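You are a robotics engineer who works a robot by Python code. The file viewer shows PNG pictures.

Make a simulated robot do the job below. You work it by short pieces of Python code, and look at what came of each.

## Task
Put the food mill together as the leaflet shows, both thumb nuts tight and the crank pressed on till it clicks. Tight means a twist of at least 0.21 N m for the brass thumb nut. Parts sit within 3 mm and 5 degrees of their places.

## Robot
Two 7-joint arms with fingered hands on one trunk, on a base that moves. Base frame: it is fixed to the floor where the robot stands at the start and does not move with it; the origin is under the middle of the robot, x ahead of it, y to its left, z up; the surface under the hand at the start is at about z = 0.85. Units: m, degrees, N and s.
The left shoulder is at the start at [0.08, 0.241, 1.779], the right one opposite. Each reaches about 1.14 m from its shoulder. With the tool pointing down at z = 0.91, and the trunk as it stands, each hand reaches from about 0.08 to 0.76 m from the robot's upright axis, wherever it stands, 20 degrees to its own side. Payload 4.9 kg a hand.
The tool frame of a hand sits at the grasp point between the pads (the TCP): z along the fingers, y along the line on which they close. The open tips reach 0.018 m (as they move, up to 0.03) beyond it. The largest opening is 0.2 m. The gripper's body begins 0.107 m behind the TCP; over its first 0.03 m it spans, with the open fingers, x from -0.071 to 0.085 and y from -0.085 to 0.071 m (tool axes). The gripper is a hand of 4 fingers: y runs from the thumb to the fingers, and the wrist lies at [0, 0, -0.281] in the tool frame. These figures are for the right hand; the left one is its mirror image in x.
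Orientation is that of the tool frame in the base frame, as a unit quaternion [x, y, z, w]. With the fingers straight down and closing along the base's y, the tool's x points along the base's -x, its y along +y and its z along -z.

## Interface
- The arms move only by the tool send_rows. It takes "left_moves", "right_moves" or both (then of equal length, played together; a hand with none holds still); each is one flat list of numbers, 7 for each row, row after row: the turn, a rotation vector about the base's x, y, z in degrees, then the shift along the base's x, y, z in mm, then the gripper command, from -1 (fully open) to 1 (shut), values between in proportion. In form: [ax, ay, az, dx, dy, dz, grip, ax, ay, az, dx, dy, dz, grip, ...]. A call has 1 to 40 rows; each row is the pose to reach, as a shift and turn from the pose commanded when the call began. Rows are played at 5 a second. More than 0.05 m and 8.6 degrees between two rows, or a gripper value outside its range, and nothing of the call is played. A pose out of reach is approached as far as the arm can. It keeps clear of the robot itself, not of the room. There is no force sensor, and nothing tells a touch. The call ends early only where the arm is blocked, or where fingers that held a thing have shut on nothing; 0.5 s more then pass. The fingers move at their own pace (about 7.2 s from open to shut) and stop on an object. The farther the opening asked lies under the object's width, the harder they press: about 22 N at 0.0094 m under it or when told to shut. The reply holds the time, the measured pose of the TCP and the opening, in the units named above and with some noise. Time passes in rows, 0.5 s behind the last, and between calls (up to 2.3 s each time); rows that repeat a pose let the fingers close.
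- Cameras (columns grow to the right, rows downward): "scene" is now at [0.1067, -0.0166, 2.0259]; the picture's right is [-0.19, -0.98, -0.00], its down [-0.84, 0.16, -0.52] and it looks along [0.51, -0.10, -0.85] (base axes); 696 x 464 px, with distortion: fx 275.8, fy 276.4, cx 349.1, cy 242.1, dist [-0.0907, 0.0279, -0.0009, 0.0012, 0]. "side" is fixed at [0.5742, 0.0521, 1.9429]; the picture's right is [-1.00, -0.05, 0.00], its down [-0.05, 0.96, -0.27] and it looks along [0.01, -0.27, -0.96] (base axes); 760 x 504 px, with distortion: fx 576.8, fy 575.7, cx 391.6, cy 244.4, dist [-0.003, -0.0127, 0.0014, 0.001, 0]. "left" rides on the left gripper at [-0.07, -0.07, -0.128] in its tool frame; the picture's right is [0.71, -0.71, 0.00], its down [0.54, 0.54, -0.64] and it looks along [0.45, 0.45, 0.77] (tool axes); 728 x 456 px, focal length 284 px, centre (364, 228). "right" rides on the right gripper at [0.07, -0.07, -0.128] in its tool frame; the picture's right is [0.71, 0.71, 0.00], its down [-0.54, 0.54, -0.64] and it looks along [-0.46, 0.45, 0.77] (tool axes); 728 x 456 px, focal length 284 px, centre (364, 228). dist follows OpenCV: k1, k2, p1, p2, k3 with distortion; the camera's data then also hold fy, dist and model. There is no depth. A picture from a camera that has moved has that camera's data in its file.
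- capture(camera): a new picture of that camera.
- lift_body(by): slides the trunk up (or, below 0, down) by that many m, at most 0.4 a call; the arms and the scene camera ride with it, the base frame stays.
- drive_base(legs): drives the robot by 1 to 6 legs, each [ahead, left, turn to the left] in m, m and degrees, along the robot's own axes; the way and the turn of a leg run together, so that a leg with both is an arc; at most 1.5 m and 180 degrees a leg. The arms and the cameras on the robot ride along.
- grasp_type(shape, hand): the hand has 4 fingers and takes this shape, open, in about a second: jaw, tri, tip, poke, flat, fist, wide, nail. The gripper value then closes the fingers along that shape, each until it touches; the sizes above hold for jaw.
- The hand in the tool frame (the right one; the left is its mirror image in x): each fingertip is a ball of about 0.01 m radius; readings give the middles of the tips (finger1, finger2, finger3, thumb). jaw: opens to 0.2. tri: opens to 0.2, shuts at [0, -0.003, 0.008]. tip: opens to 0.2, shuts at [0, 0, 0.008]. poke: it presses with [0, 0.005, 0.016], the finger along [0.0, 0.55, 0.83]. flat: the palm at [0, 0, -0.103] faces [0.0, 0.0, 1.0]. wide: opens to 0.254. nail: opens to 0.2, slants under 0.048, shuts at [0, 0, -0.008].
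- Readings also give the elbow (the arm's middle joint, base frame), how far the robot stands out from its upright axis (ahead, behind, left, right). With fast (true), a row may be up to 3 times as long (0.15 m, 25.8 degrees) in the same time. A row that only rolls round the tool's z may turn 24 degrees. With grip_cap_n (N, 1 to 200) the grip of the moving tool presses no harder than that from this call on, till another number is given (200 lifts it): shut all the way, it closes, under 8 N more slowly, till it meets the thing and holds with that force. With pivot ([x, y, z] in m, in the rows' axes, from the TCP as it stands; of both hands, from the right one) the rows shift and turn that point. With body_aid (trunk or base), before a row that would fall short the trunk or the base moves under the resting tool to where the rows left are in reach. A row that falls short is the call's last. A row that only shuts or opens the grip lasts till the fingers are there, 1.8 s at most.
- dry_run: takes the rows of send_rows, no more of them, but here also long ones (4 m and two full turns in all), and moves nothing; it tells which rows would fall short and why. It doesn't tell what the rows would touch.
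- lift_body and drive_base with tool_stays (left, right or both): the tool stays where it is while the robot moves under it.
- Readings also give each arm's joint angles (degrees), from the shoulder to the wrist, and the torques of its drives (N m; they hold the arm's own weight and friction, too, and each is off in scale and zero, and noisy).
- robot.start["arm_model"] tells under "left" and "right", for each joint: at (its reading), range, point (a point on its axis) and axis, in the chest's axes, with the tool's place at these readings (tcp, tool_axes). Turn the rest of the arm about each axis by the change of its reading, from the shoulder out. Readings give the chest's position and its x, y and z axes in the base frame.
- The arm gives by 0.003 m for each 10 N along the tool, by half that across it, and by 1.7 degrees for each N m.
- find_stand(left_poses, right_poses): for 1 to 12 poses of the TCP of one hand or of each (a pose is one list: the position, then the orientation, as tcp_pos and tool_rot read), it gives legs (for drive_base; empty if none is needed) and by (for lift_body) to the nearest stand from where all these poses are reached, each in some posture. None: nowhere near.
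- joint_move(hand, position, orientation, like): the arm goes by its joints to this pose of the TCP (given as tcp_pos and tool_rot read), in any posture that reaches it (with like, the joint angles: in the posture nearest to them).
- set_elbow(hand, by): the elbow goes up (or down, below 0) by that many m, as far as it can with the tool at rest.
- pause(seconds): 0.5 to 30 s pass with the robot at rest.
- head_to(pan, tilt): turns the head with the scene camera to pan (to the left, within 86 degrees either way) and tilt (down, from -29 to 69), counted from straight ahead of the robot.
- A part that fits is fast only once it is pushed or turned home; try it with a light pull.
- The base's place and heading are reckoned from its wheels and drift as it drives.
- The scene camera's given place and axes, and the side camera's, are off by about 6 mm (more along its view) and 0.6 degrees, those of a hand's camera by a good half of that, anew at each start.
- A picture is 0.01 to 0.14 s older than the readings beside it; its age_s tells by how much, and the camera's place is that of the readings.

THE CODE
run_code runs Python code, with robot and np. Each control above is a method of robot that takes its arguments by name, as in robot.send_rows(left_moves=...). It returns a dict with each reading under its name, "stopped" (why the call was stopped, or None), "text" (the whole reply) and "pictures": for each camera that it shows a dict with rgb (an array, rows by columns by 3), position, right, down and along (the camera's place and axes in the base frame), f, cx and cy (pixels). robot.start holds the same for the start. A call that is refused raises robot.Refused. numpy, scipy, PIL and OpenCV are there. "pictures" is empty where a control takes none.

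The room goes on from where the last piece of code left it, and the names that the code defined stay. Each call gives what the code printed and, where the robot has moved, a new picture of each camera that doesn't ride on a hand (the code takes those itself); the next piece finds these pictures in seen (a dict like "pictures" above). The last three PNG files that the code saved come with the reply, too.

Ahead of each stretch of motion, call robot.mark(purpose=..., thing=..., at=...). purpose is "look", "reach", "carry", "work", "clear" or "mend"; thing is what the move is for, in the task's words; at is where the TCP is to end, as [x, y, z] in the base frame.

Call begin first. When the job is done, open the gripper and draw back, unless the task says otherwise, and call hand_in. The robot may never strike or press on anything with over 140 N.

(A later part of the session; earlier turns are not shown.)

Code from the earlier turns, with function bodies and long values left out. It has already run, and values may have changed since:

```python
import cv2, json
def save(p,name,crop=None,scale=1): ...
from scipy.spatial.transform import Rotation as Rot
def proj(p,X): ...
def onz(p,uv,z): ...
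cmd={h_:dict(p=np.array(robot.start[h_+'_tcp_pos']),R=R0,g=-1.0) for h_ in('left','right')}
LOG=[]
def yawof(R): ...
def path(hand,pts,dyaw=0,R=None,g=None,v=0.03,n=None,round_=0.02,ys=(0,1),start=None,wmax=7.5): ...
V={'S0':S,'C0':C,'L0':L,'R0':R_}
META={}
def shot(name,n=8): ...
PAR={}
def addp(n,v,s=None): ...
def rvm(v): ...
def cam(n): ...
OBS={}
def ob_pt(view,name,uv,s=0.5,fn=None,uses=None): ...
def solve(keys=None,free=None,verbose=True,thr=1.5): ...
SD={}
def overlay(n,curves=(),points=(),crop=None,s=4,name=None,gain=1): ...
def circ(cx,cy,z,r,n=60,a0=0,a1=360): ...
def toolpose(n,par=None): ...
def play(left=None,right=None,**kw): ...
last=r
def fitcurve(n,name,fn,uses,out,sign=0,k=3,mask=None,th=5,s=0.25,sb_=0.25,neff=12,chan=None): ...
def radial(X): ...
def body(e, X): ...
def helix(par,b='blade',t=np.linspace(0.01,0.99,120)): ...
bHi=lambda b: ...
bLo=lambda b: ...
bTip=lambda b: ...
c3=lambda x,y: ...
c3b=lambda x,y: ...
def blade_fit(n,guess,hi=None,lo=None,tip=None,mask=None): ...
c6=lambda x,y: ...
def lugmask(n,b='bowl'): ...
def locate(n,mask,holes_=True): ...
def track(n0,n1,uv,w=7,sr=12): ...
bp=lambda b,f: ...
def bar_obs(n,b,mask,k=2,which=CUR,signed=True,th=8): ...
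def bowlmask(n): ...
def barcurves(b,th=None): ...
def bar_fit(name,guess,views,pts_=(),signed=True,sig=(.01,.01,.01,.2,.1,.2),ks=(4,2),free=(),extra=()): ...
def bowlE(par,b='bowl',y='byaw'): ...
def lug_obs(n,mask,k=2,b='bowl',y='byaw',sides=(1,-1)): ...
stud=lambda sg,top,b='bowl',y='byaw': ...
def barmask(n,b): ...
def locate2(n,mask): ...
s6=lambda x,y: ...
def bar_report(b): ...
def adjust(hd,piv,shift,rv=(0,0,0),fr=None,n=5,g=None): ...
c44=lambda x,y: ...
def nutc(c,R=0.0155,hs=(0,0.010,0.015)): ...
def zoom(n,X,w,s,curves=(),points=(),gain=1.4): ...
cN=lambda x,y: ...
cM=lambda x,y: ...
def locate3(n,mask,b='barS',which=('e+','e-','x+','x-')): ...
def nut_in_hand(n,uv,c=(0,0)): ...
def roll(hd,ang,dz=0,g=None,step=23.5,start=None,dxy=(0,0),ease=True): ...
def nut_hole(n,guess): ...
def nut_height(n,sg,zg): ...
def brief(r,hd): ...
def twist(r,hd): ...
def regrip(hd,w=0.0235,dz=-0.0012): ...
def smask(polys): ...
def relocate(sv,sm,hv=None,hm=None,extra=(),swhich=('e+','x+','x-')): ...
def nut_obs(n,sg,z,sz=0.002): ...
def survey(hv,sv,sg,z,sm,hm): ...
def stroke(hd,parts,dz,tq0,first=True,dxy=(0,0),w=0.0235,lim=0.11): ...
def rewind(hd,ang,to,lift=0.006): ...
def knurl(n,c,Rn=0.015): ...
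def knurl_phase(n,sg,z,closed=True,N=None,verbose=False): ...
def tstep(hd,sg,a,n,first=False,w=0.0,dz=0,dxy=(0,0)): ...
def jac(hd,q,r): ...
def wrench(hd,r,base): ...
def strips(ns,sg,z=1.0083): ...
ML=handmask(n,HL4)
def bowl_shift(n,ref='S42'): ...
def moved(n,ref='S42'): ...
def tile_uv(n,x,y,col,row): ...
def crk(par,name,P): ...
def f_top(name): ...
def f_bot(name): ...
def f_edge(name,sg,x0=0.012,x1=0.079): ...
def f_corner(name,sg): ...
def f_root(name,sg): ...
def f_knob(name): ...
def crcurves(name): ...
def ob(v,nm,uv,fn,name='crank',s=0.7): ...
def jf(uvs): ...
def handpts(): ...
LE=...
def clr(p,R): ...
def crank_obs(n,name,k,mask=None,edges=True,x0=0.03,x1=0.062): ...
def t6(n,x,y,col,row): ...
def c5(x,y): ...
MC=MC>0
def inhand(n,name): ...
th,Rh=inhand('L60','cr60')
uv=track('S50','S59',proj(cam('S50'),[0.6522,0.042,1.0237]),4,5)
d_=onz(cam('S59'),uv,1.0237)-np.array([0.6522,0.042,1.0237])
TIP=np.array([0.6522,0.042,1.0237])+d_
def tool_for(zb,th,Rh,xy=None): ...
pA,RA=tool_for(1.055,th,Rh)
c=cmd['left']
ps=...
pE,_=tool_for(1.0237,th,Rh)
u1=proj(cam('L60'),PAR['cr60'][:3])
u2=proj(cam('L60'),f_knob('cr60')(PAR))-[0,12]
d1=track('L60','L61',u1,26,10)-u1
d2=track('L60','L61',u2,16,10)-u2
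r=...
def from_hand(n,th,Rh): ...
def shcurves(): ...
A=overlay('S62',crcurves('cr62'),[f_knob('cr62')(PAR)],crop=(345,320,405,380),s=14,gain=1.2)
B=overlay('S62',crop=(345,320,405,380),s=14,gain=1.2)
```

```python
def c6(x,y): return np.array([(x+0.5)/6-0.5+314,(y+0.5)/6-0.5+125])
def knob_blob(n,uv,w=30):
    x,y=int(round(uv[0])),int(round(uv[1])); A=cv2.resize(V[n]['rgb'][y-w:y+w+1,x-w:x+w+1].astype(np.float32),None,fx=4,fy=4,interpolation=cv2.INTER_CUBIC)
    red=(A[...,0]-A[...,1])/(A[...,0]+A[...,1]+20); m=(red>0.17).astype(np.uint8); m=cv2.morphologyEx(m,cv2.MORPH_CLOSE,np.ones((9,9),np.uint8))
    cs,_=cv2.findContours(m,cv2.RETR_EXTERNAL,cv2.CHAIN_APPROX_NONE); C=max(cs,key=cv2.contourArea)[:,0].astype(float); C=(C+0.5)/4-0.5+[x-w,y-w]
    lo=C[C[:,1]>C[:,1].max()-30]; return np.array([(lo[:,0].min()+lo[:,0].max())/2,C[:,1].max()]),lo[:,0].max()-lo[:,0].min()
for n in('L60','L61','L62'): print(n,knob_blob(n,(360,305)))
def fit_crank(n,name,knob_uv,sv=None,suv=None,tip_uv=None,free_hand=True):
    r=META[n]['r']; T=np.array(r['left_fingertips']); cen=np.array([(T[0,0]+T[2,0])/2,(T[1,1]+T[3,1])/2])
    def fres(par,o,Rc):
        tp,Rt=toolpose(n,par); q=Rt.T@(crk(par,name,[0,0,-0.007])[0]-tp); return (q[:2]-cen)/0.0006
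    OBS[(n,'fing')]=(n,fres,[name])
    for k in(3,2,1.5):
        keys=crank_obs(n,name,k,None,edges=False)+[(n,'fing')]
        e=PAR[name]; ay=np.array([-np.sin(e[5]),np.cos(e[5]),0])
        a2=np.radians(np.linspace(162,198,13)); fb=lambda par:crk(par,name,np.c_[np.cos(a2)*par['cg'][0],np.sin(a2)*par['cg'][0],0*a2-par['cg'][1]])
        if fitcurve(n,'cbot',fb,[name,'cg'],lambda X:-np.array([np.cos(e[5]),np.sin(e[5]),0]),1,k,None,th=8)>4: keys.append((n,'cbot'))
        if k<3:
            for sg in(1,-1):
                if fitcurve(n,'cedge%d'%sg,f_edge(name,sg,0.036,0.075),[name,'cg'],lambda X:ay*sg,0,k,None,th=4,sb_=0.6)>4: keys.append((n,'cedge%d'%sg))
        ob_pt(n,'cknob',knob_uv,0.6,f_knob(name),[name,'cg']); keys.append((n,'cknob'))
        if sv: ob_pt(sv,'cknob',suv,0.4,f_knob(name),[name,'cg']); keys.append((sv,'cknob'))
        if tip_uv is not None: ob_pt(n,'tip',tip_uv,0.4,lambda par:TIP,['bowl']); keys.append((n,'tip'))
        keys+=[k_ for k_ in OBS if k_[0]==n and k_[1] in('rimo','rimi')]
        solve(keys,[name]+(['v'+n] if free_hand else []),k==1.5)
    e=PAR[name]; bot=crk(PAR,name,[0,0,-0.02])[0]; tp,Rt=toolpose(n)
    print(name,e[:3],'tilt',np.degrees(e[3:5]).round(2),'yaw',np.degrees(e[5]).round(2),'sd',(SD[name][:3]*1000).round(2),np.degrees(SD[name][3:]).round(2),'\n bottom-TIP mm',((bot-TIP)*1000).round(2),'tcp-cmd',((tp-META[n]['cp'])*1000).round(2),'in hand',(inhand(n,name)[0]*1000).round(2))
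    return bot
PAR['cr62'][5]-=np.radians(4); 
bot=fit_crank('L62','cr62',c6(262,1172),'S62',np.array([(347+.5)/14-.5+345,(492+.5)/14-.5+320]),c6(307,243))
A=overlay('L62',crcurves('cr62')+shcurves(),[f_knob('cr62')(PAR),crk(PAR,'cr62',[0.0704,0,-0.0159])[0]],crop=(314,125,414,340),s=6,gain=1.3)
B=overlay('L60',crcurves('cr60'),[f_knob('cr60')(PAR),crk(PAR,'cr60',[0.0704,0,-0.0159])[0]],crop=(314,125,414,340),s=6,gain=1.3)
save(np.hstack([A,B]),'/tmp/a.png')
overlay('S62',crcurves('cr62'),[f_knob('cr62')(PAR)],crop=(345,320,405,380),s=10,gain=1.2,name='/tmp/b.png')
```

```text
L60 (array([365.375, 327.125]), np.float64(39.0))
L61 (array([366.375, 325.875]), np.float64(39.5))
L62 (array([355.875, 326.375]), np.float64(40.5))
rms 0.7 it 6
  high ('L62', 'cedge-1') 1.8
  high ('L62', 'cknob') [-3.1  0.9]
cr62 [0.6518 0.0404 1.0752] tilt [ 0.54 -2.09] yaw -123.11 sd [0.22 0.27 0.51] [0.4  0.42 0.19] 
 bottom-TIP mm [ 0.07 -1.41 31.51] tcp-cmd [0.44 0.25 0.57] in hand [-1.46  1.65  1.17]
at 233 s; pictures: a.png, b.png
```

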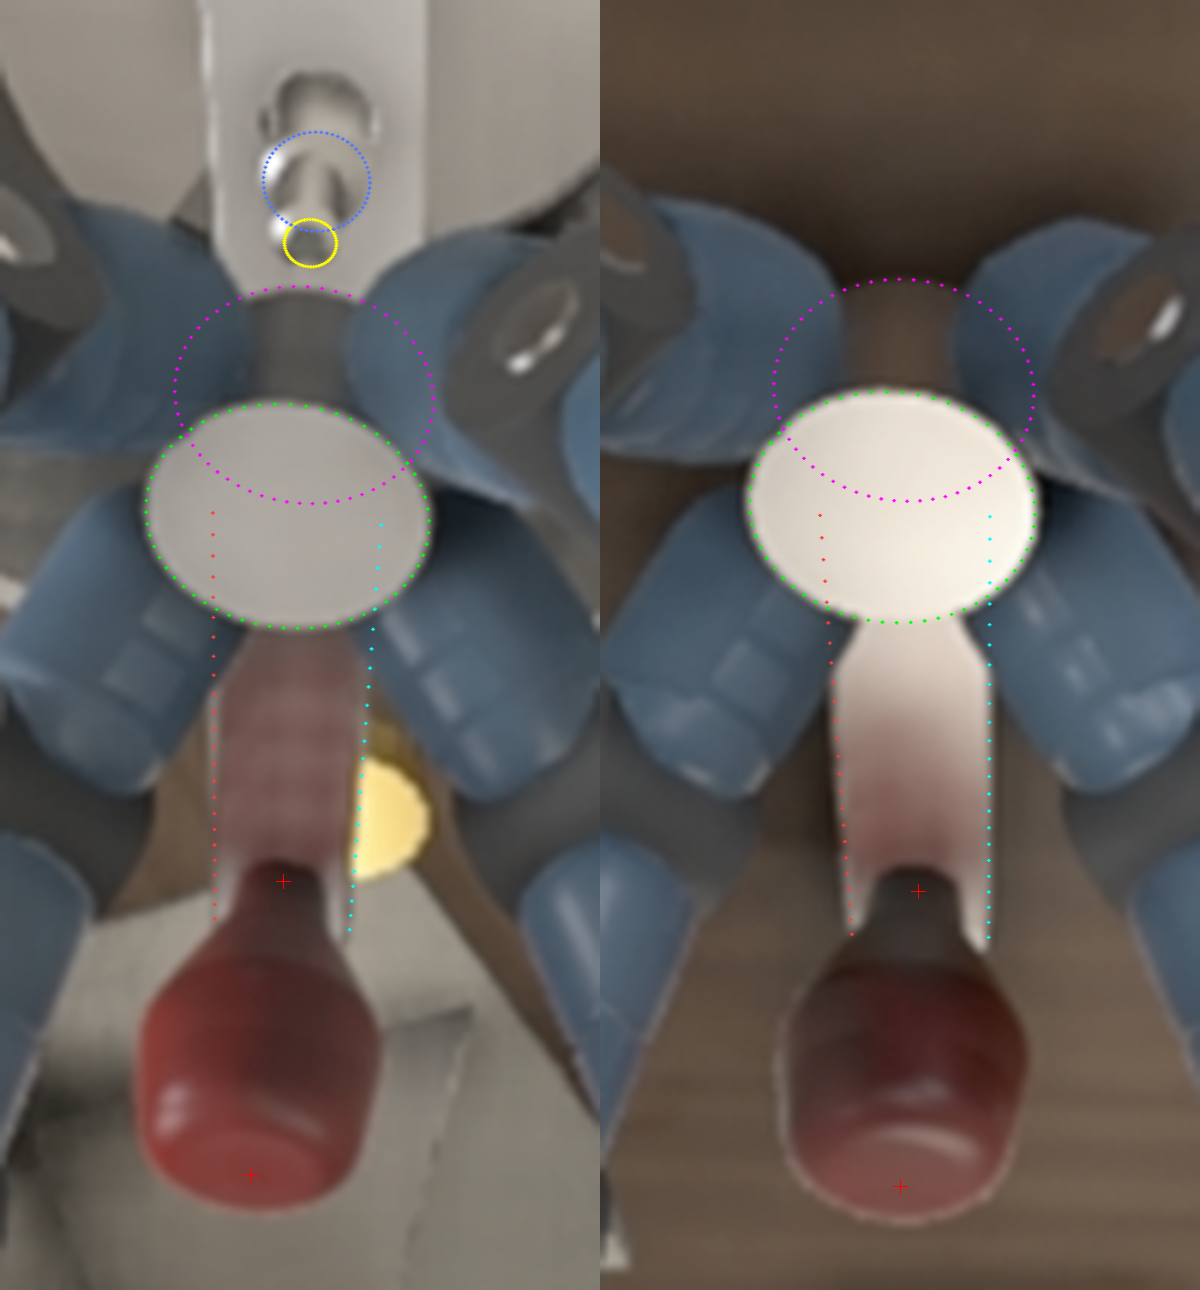

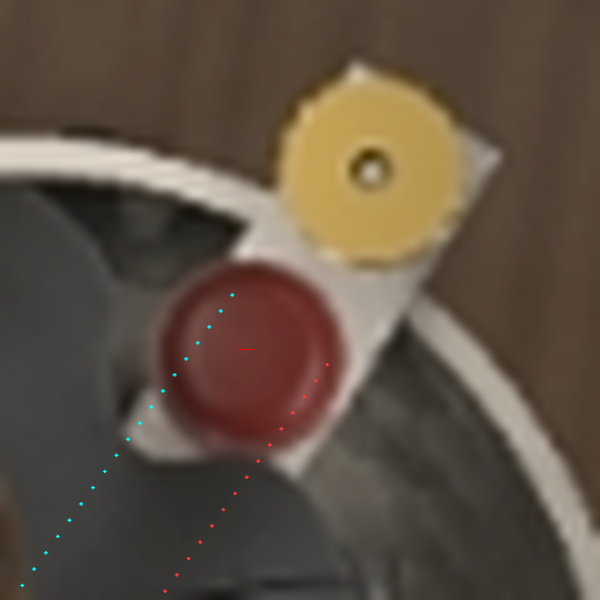

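```python
tp,Rt=toolpose('L62')
ps=adjust('left',bot-tp,[0.0001,0.0013,-0.0285],rv=(-0.8,1.62,3.7),n=4)
r=play(left=ps,quiet=True); brief(r,'left'); rb=r
shot('L63'); shot('S63')
th2,Rh2=inhand('L62','cr62')
locate3('L63',ML,which=()); addp('cr63',from_hand('L63',th2,Rh2),np.array([.001,.001,.0006,.03,.03,.1]))
ku=track('L62','L63',c6(260,1172)-[0,8],16,8)+[0,8]; su=track('S62','S63',np.array([(347+.5)/14-.5+345,(492+.5)/14-.5+320]),7,9); track('L62','L63',c6(288,515),25,6); print()
bot=fit_crank('L63','cr63',ku,'S63',su)
A=overlay('L63',crcurves('cr63')+shcurves(),[f_knob('cr63')(PAR),crk(PAR,'cr63',[0.0704,0,-0.0159])[0]],crop=(314,125,414,340),s=6,gain=1.3)
B=overlay('L63',crop=(314,125,414,340),s=6,gain=1.3)
save(np.hstack([A,B]),'/tmp/a.png'); save(V['L63'],'/tmp/b.png',scale=2)
```

```text
234.0 None z [0.6528, 0.0393, 1.0476] cmd [0.6541 0.0408 1.0472] w 0.0197 q7 -122.5 tq [0.21, 26.82, 9.78, 9.29, 0.11, -0.28, -0.34] 
    tips [[-0.0204, 0.0016, 0.008], [-0.0012, 0.0201, 0.0088], [0.0177, -0.0004, 0.008], [-0.0008, -0.0199, 0.0087]] twist -1.2
rms 0.4 it 2
L63 fit-cmd [-0.1  0.3  1. ] read-cmd [-1.3 -1.5  0.4] cam-cmd [-1.3 -1.   2.2]
rms 0.4 it 0
L63 tcp [0.654  0.0411 1.0482] fit-cmd [-0.1  0.3  1. ] [107.58   4.23   0.6 ]
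track [0.33 0.18] 0.99; track [-2.23  1.19] 0.86; track [ 0.28 -0.22] 0.92; 
rms 1.1 it 6
  high ('L63', 'cbot') 3.3
  high ('L63', 'cedge1') 3.0
  high ('L63', 'cedge-1') 1.5
  high ('S63', 'cknob') [-2.9 -1.1]
cr63 [0.6522 0.0423 1.0473] tilt [-0.18 -1.09] yaw -118.49 sd [0.19 0.25 0.42] [0.38 0.43 0.2 ] 
 bottom-TIP mm [0.09 0.28 3.64] tcp-cmd [-0.23  0.31  0.81] in hand [-1.67  1.23  0.77]
at 234 s; pictures: scene, side, a.png, b.png
```

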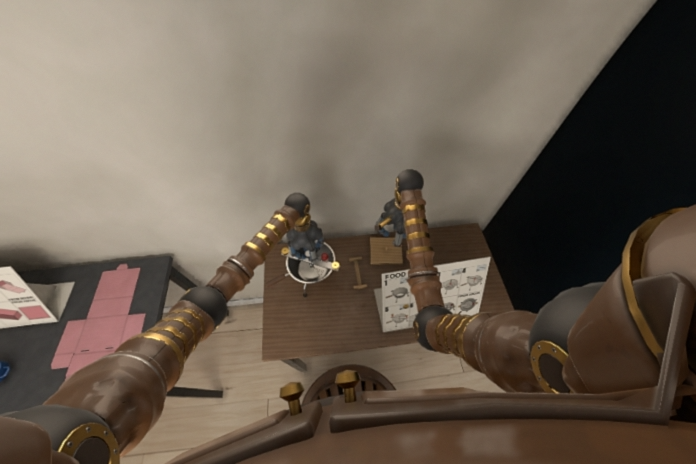

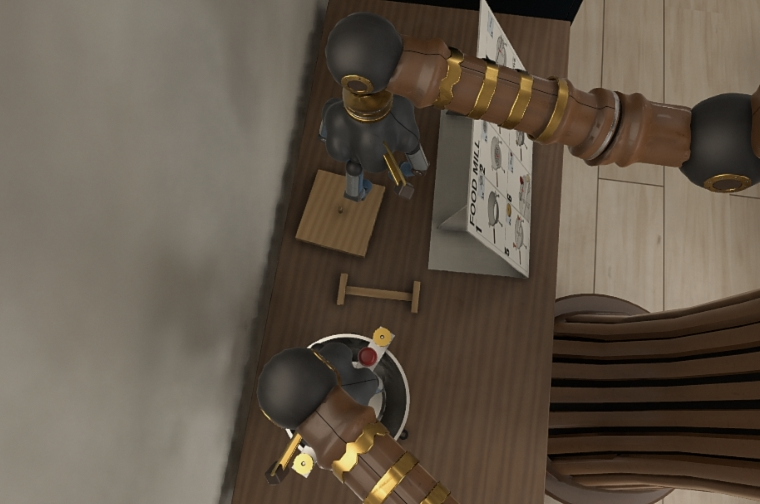

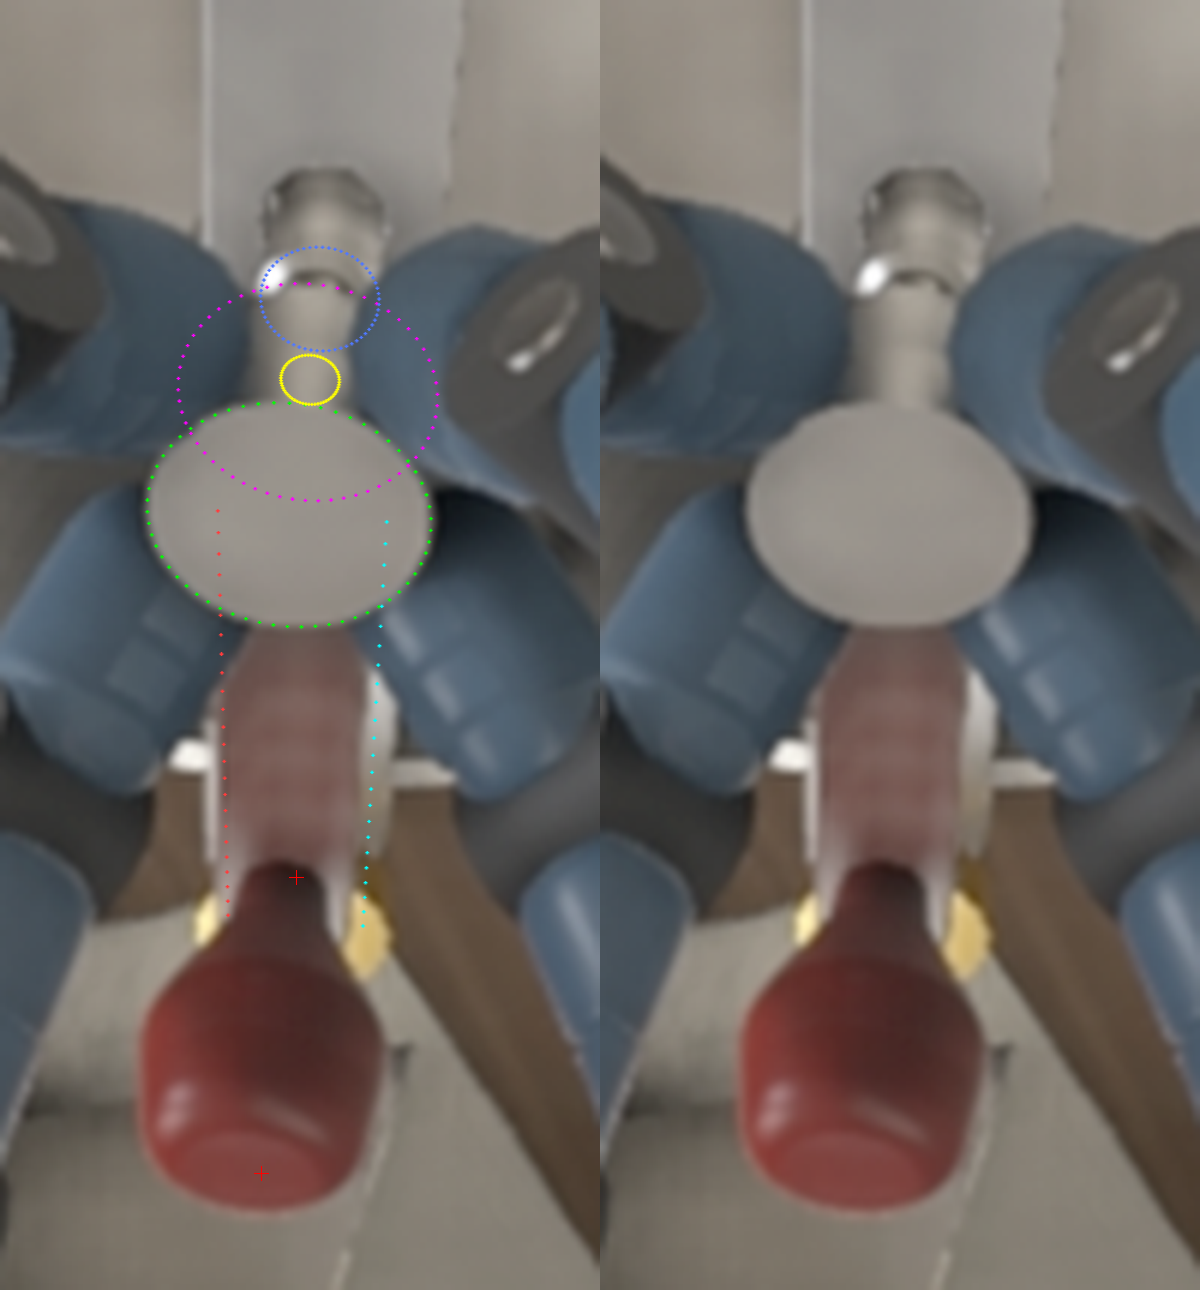

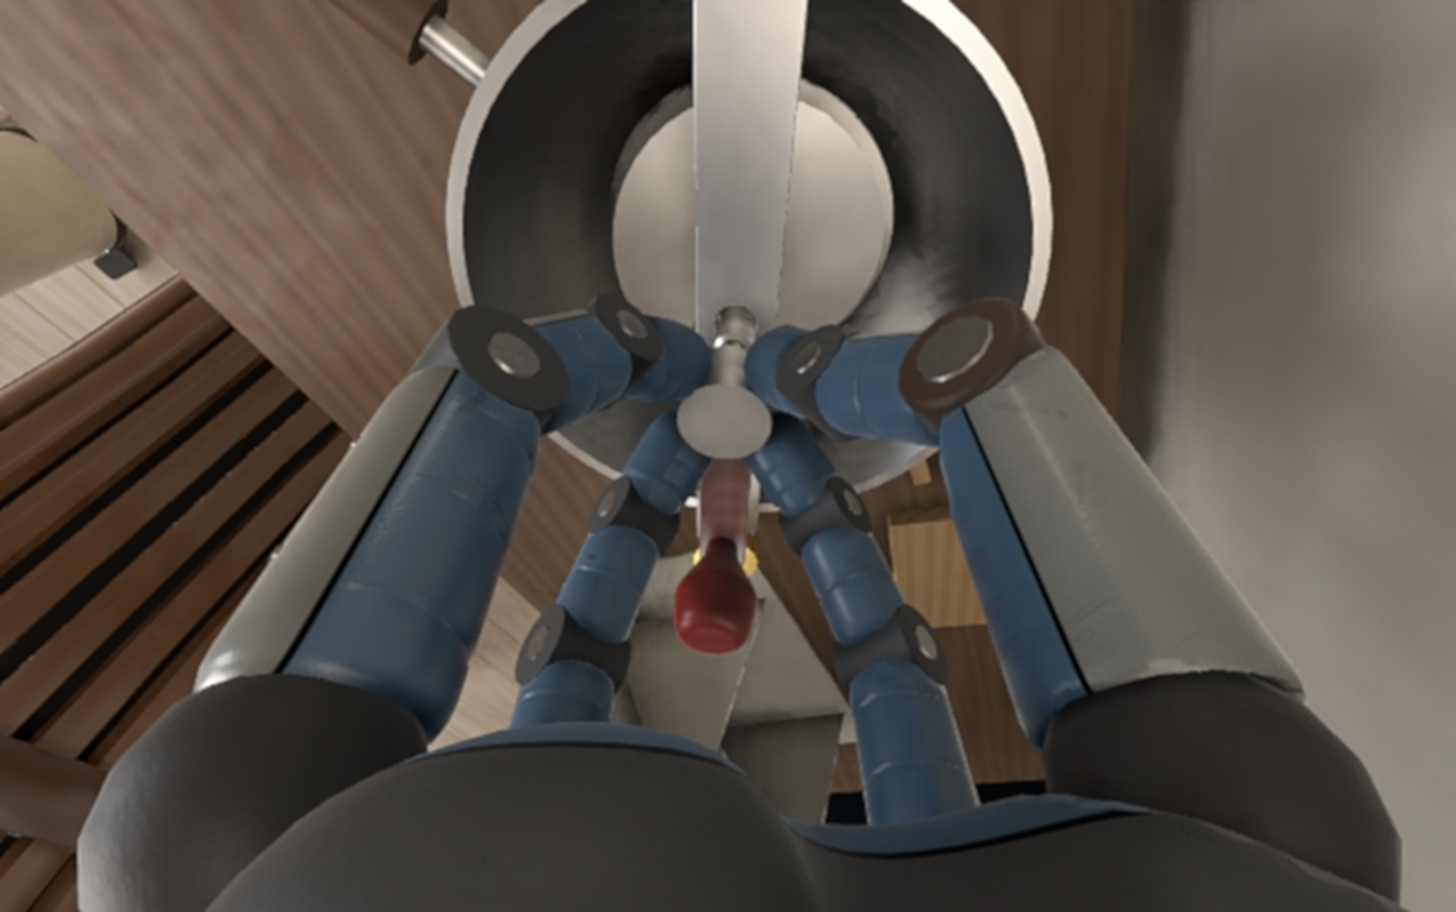

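```python
e=from_hand('L63',th2,Rh2); PAR['tmp']=e; print((crk(PAR,'tmp',[0,0,-0.02])[0]-TIP)*1000,np.degrees(e[3:]))
base=(np.array(rb['left_joint torques'])+np.array(LOG[-2]['left_joint torques']))/2
def cstep(n,dz,dxy=(0,0),v=0.004,rv=(0,0,0)):
    c=cmd['left']; ps=path('left',[c['p']+[dxy[0],dxy[1],dz]],v=v,R=Rot.from_rotvec(rv,degrees=True)*c['R'])
    r=play(left=ps,quiet=True); brief(r,'left'); clook(n); return r
def clook(n):
    shot(n); shot('S'+n[1:]); r=last
    tp,Rt=locate3(n,ML,which=()); PAR['tmp']=from_hand(n,th2,Rh2)
    print('if no slip: bottom-TIP',((crk(PAR,'tmp',[0,0,-0.02])[0]-TIP)*1000).round(2),'wrench',wrench('left',r,base))
    track('L63',n,c6(288,515),25,8); track('L63',n,c6(260,1172)-[0,8],16,12); track('S63','S'+n[1:],su,7,9); track('S63','S'+n[1:],np.array((381.,336.)),10,6); print()
    A=overlay(n,crcurves('tmp')+shcurves(),[f_knob('tmp')(PAR)],crop=(314,125,414,340),s=6,gain=1.3); B=overlay(n,crop=(314,125,414,340),s=6,gain=1.3)
    save(np.hstack([A,B]),'/tmp/a.png')
r=cstep('L64',-0.011,dxy=(0.0002,0))
```

```text
[-0.5581 -0.083   3.2575] [  -0.2865   -0.2919 -119.4662]
235.3 None z [0.6536, 0.0404, 1.036] cmd [0.6543 0.0408 1.0362] w 0.019 q7 -123.0 tq [-0.27, 26.89, 9.79, 8.76, 0.1, -0.16, -0.25] 
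    tips [[-0.0204, 0.0016, 0.008], [-0.0012, 0.0201, 0.0088], [0.0189, -0.0013, 0.0083], [-0.0008, -0.0199, 0.0087]] twist -1.8
rms 0.34 it 1
L64 fit-cmd [ 0.3  1.1 -0.5] read-cmd [-0.7 -0.4 -0.2] cam-cmd [-0.4  0.  -1.1]
rms 0.34 it 0
L64 tcp [0.6546 0.0418 1.0357] fit-cmd [ 0.3  1.1 -0.5] [107.6    4.24   0.62]
if no slip: bottom-TIP [ 0.13  0.66 -9.01] wrench [ 0.01 -0.13 -0.69  0.09  0.    0.07]
track [0.37 0.14] 0.99; track [1.62 0.23] 0.99; track [-0.46  0.98] 0.89; track [-0.02 -0.02] 1.0;
at 235 s; pictures: scene, side, a.png
```

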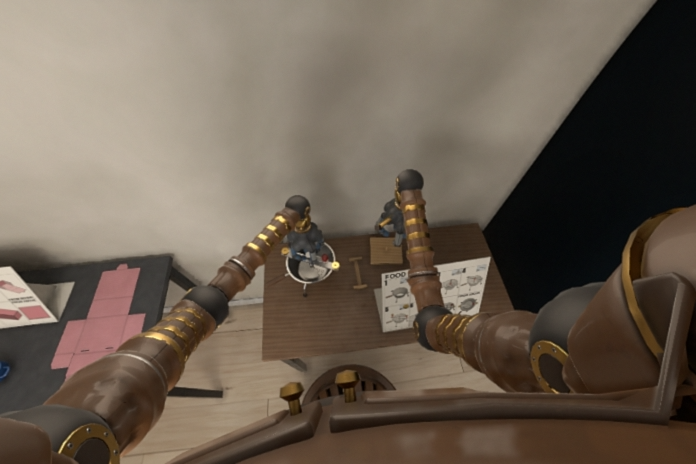

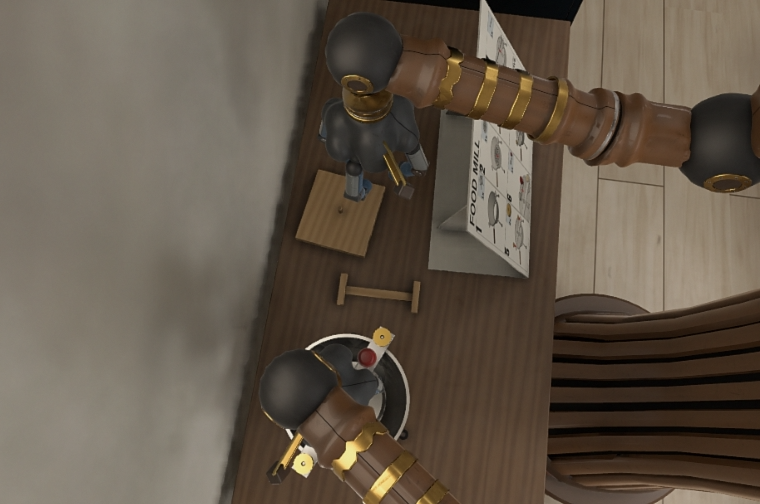

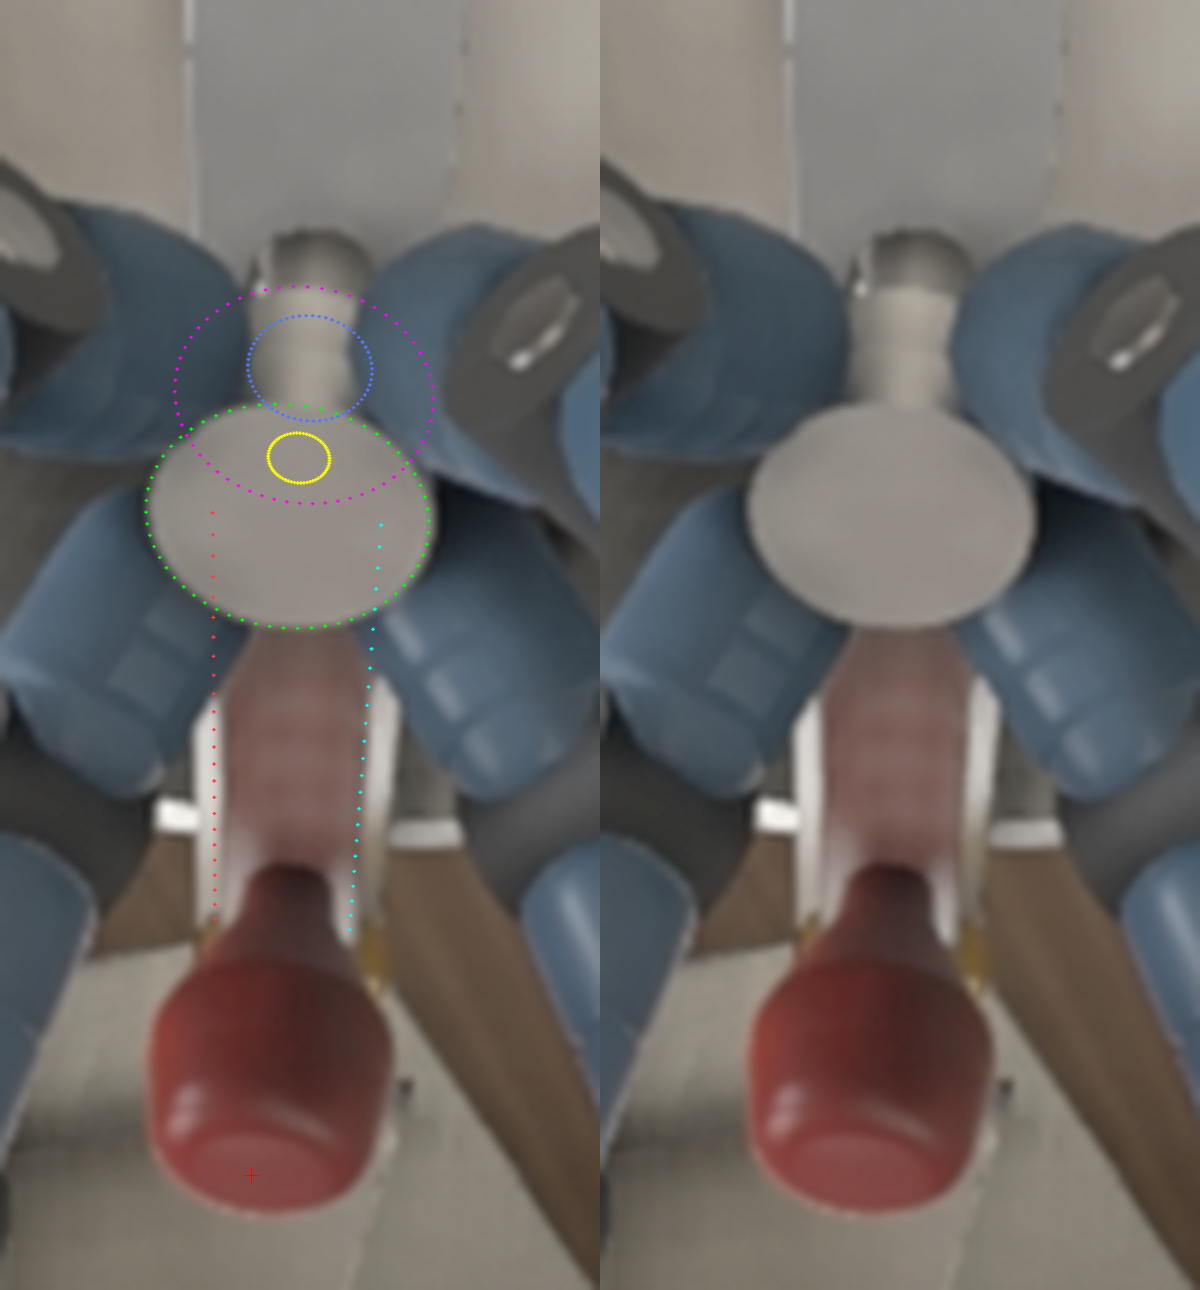

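```python
robot.mark(purpose='work',thing='crank',at=[0.6543,0.0410,1.028])
r=cstep('L65',-0.011,dxy=(0,-0.0003),v=0.003,rv=(0,0,-0.6))
```

```text
236.8 None z [0.6544, 0.0402, 1.0322] cmd [0.6543 0.0405 1.0252] w 0.0194 q7 -123.9 tq [-1.63, 23.93, 7.87, 3.98, -0.43, 1.3, -0.31] 
    tips [[-0.0204, 0.0016, 0.008], [-0.0007, 0.0201, 0.009], [0.0189, -0.0013, 0.0083], [-0.0008, -0.0199, 0.0087]] twist -2.2
rms 0.42 it 1
L65 fit-cmd [0.6 1.3 6.3] read-cmd [ 0.1 -0.3  7. ] cam-cmd [-0.2 -1.   6. ]
rms 0.42 it 0
L65 tcp [0.655  0.0418 1.0314] fit-cmd [0.6 1.3 6.3] [107.17   4.4    0.32]
if no slip: bottom-TIP [  0.44   0.51 -13.28] wrench [  4.5   -2.66 -15.97   0.27   0.08  -0.01]
track [0.08 0.88] 0.99; track [3.38 0.44] 0.98; track [-0.77  0.53] 0.92; track [-0.05 -0.05] 1.0;
at 237 s; pictures: scene, side, a.png
```

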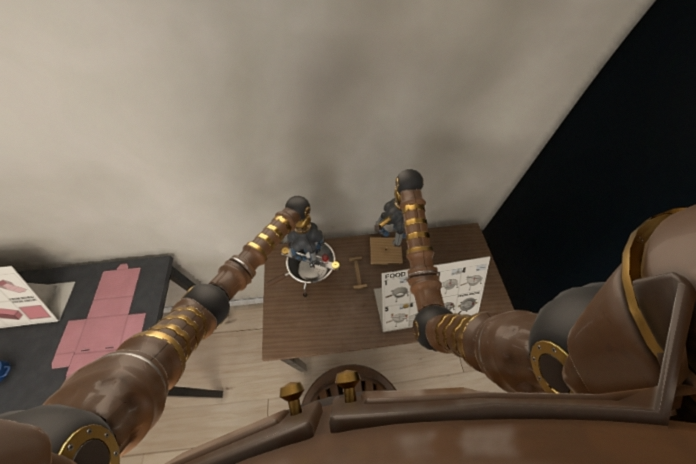

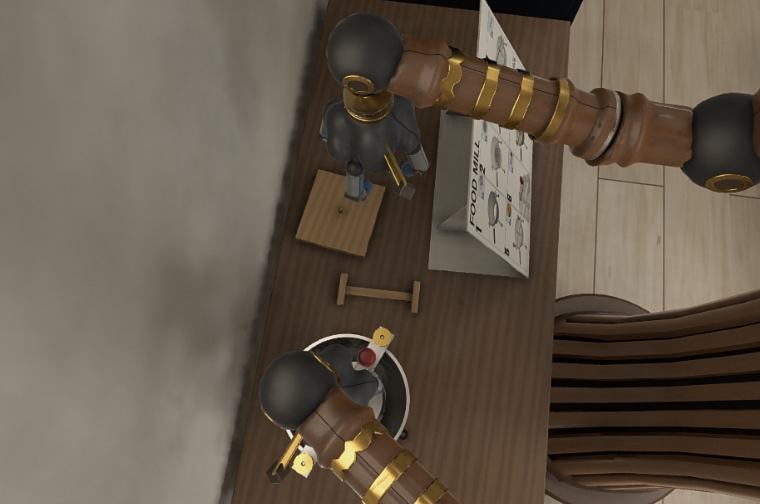

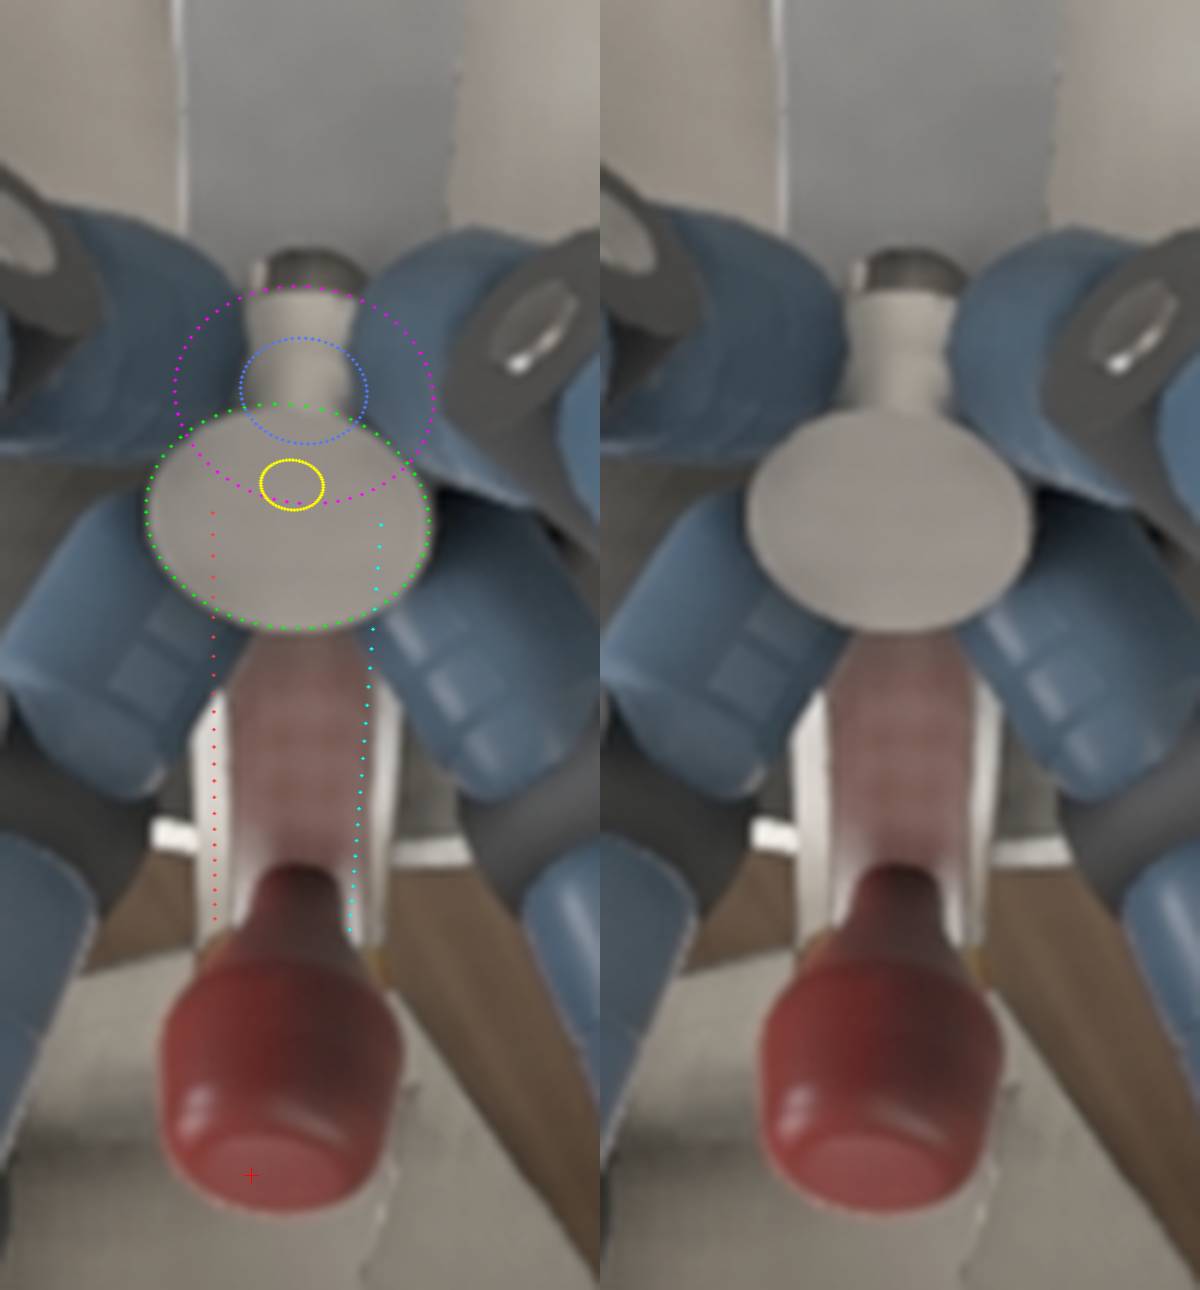

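```python
T0=np.array([0.6522,0.042,1.0237]); tiles=[]
for n in('L51','L52'):
    for L in(0.013,0.014,0.015):
        z=zoom(n,T0-[0,0,0.01],32,10,[circ(T0[0],T0[1],T0[2],0.003),circ(T0[0],T0[1],T0[2]-0.0015,0.0045),circ(T0[0],T0[1],T0[2]-L,0.0045),circ(T0[0],T0[1],T0[2]-L-0.0015,0.007)],gain=1.1).copy(); cv2.putText(z,'%s %.3f'%(n,L),(5,20),0,0.7,(255,0,0),2); tiles.append(z)
save(np.vstack([np.hstack(tiles[:3]),np.hstack(tiles[3:])]),'/tmp/a.png')
def hubz(n):
    nm='cr'+n[1:]; addp(nm,np.r_[TIP[:2],from_hand(n,th2,Rh2)[2],0,0,PAR['byaw'][0]],np.array([.0003,.0003,.01,.01,.01,.1]))
    for k in(5,3,1.5): keys=crank_obs(n,nm,k,None,edges=False); solve(keys,[nm],False)
    print(n,'hub top',PAR[nm][:3],'bottom-TIP mm',round((PAR[nm][2]-0.02-TIP[2])*1000,2)); return PAR[nm][2]
for n in('L63','L64','L65'): hubz(n)
```

```text
L63 hub top [0.6521 0.0422 1.0472] bottom-TIP mm 3.55
L64 hub top [0.6525 0.042  1.0339] bottom-TIP mm -9.8
L65 hub top [0.6526 0.0419 1.03  ] bottom-TIP mm -13.65
at 237 s; pictures: a.png
```

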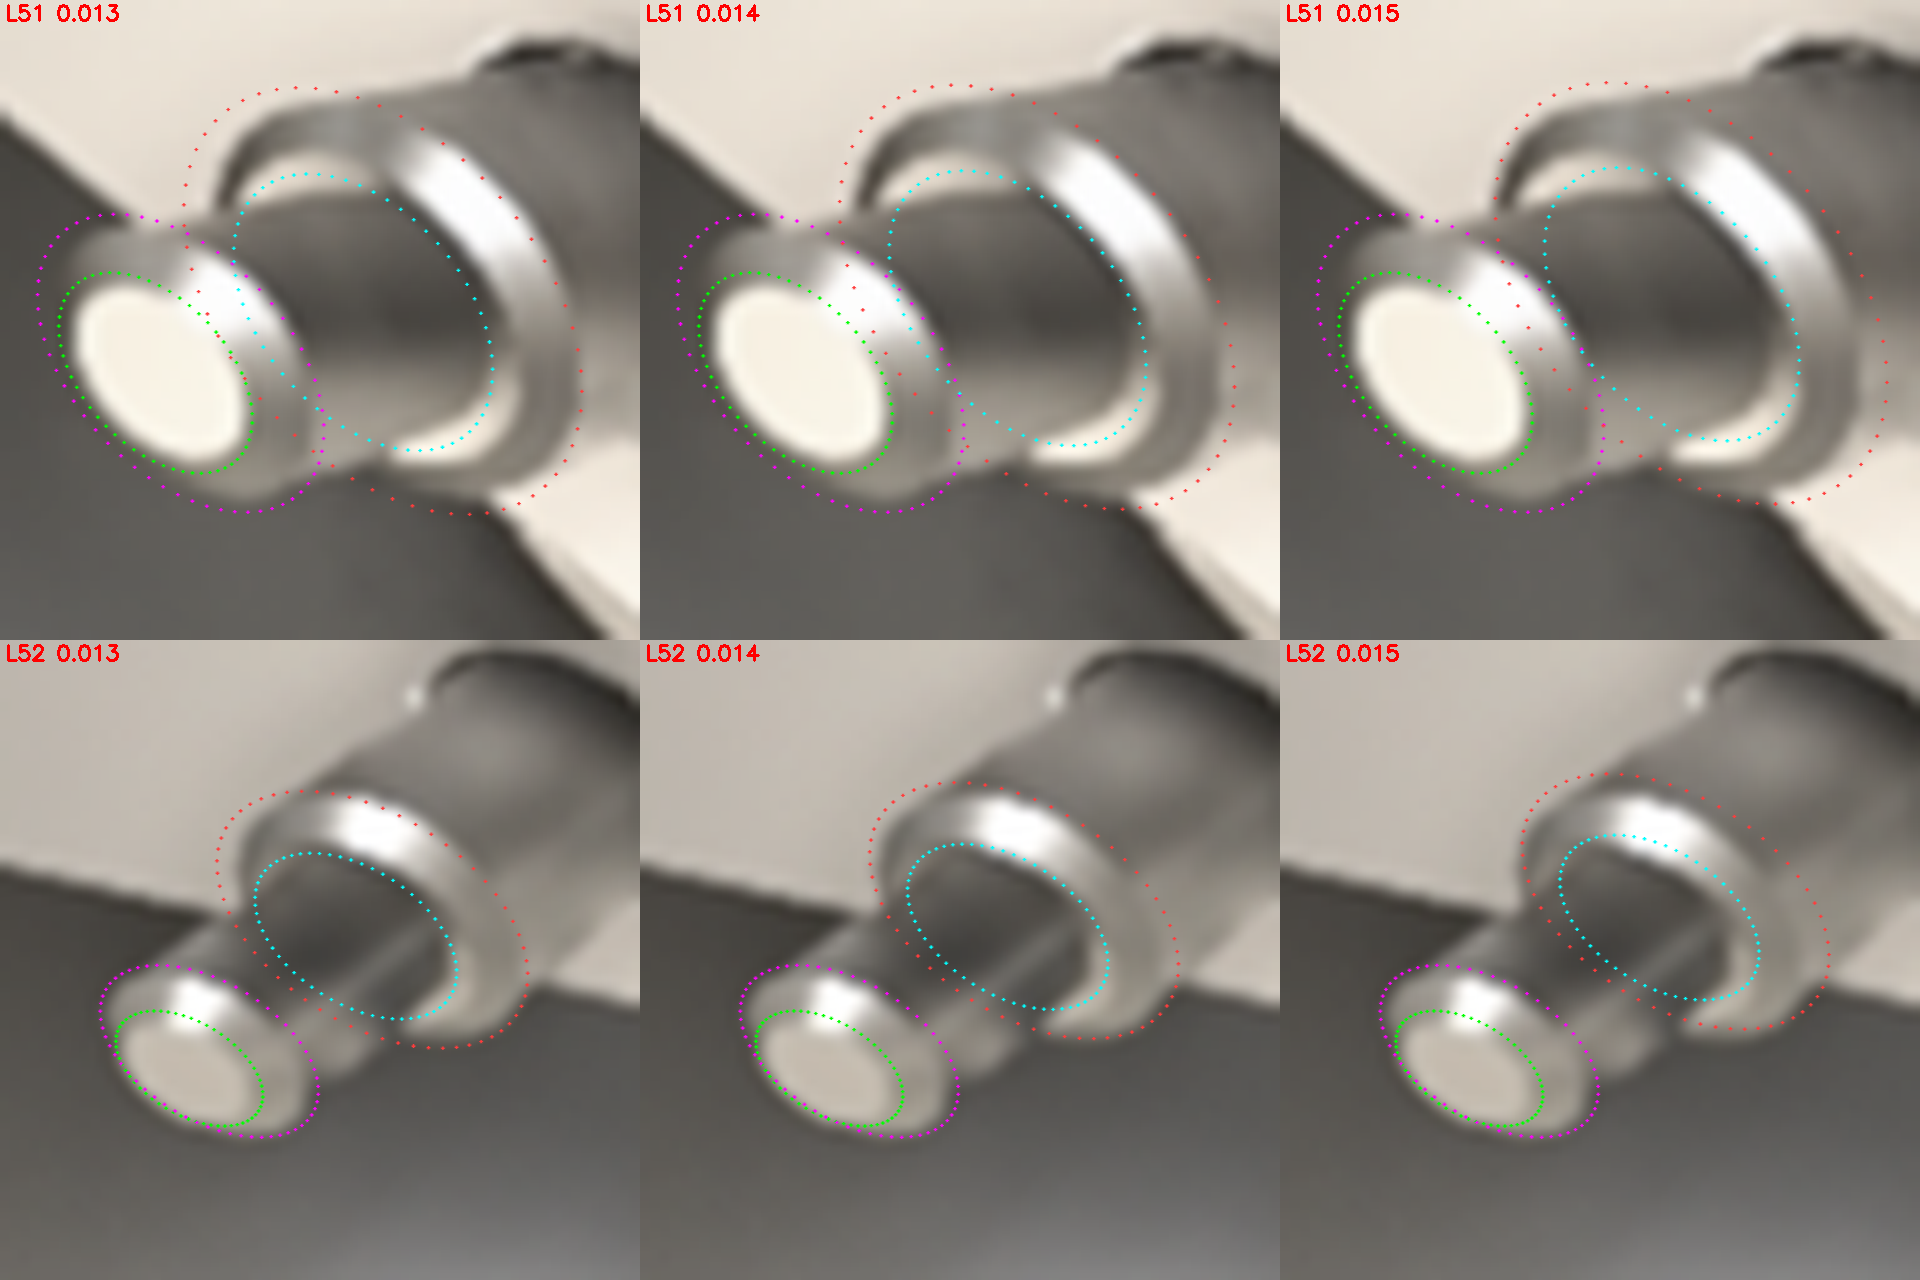

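```python
r=cstep('L66',-0.007,dxy=(-0.0006,0.0004),v=0.003,rv=(0,0,-0.8)); hubz('L66')
```

```text
237.8 None z [0.6539, 0.0413, 1.0313] cmd [0.6537 0.0409 1.0182] w 0.0197 q7 -125.0 tq [0.16, 17.14, 4.45, -1.06, -0.75, 0.86, -0.27] 
    tips [[-0.0211, 0.0012, 0.0082], [-0.0002, 0.0197, 0.0093], [0.0181, -0.0012, 0.0069], [-0.0001, -0.0171, 0.0071]] twist -1.7
rms 0.31 it 1
L66 fit-cmd [ 1.4  0.6 12.4] read-cmd [ 0.2  0.4 13.1] cam-cmd [ 0.  -0.8 12.7]
rms 0.31 it 0
L66 tcp [0.6551 0.0414 1.0306] fit-cmd [ 1.4  0.6 12.4] [106.16   4.32   0.39]
if no slip: bottom-TIP [  0.61   0.21 -14.12] wrench [  3.02   0.01 -29.35   0.17   0.06   0.04]
track [-0.84  1.57] 0.97; track [4.61 1.89] 0.98; track [-1.04  0.45] 0.92; track [-0.05 -0.05] 1.0; 
L66 hub top [0.6524 0.042  1.0301] bottom-TIP mm -13.65
at 238 s; pictures: scene, side, a.png
```

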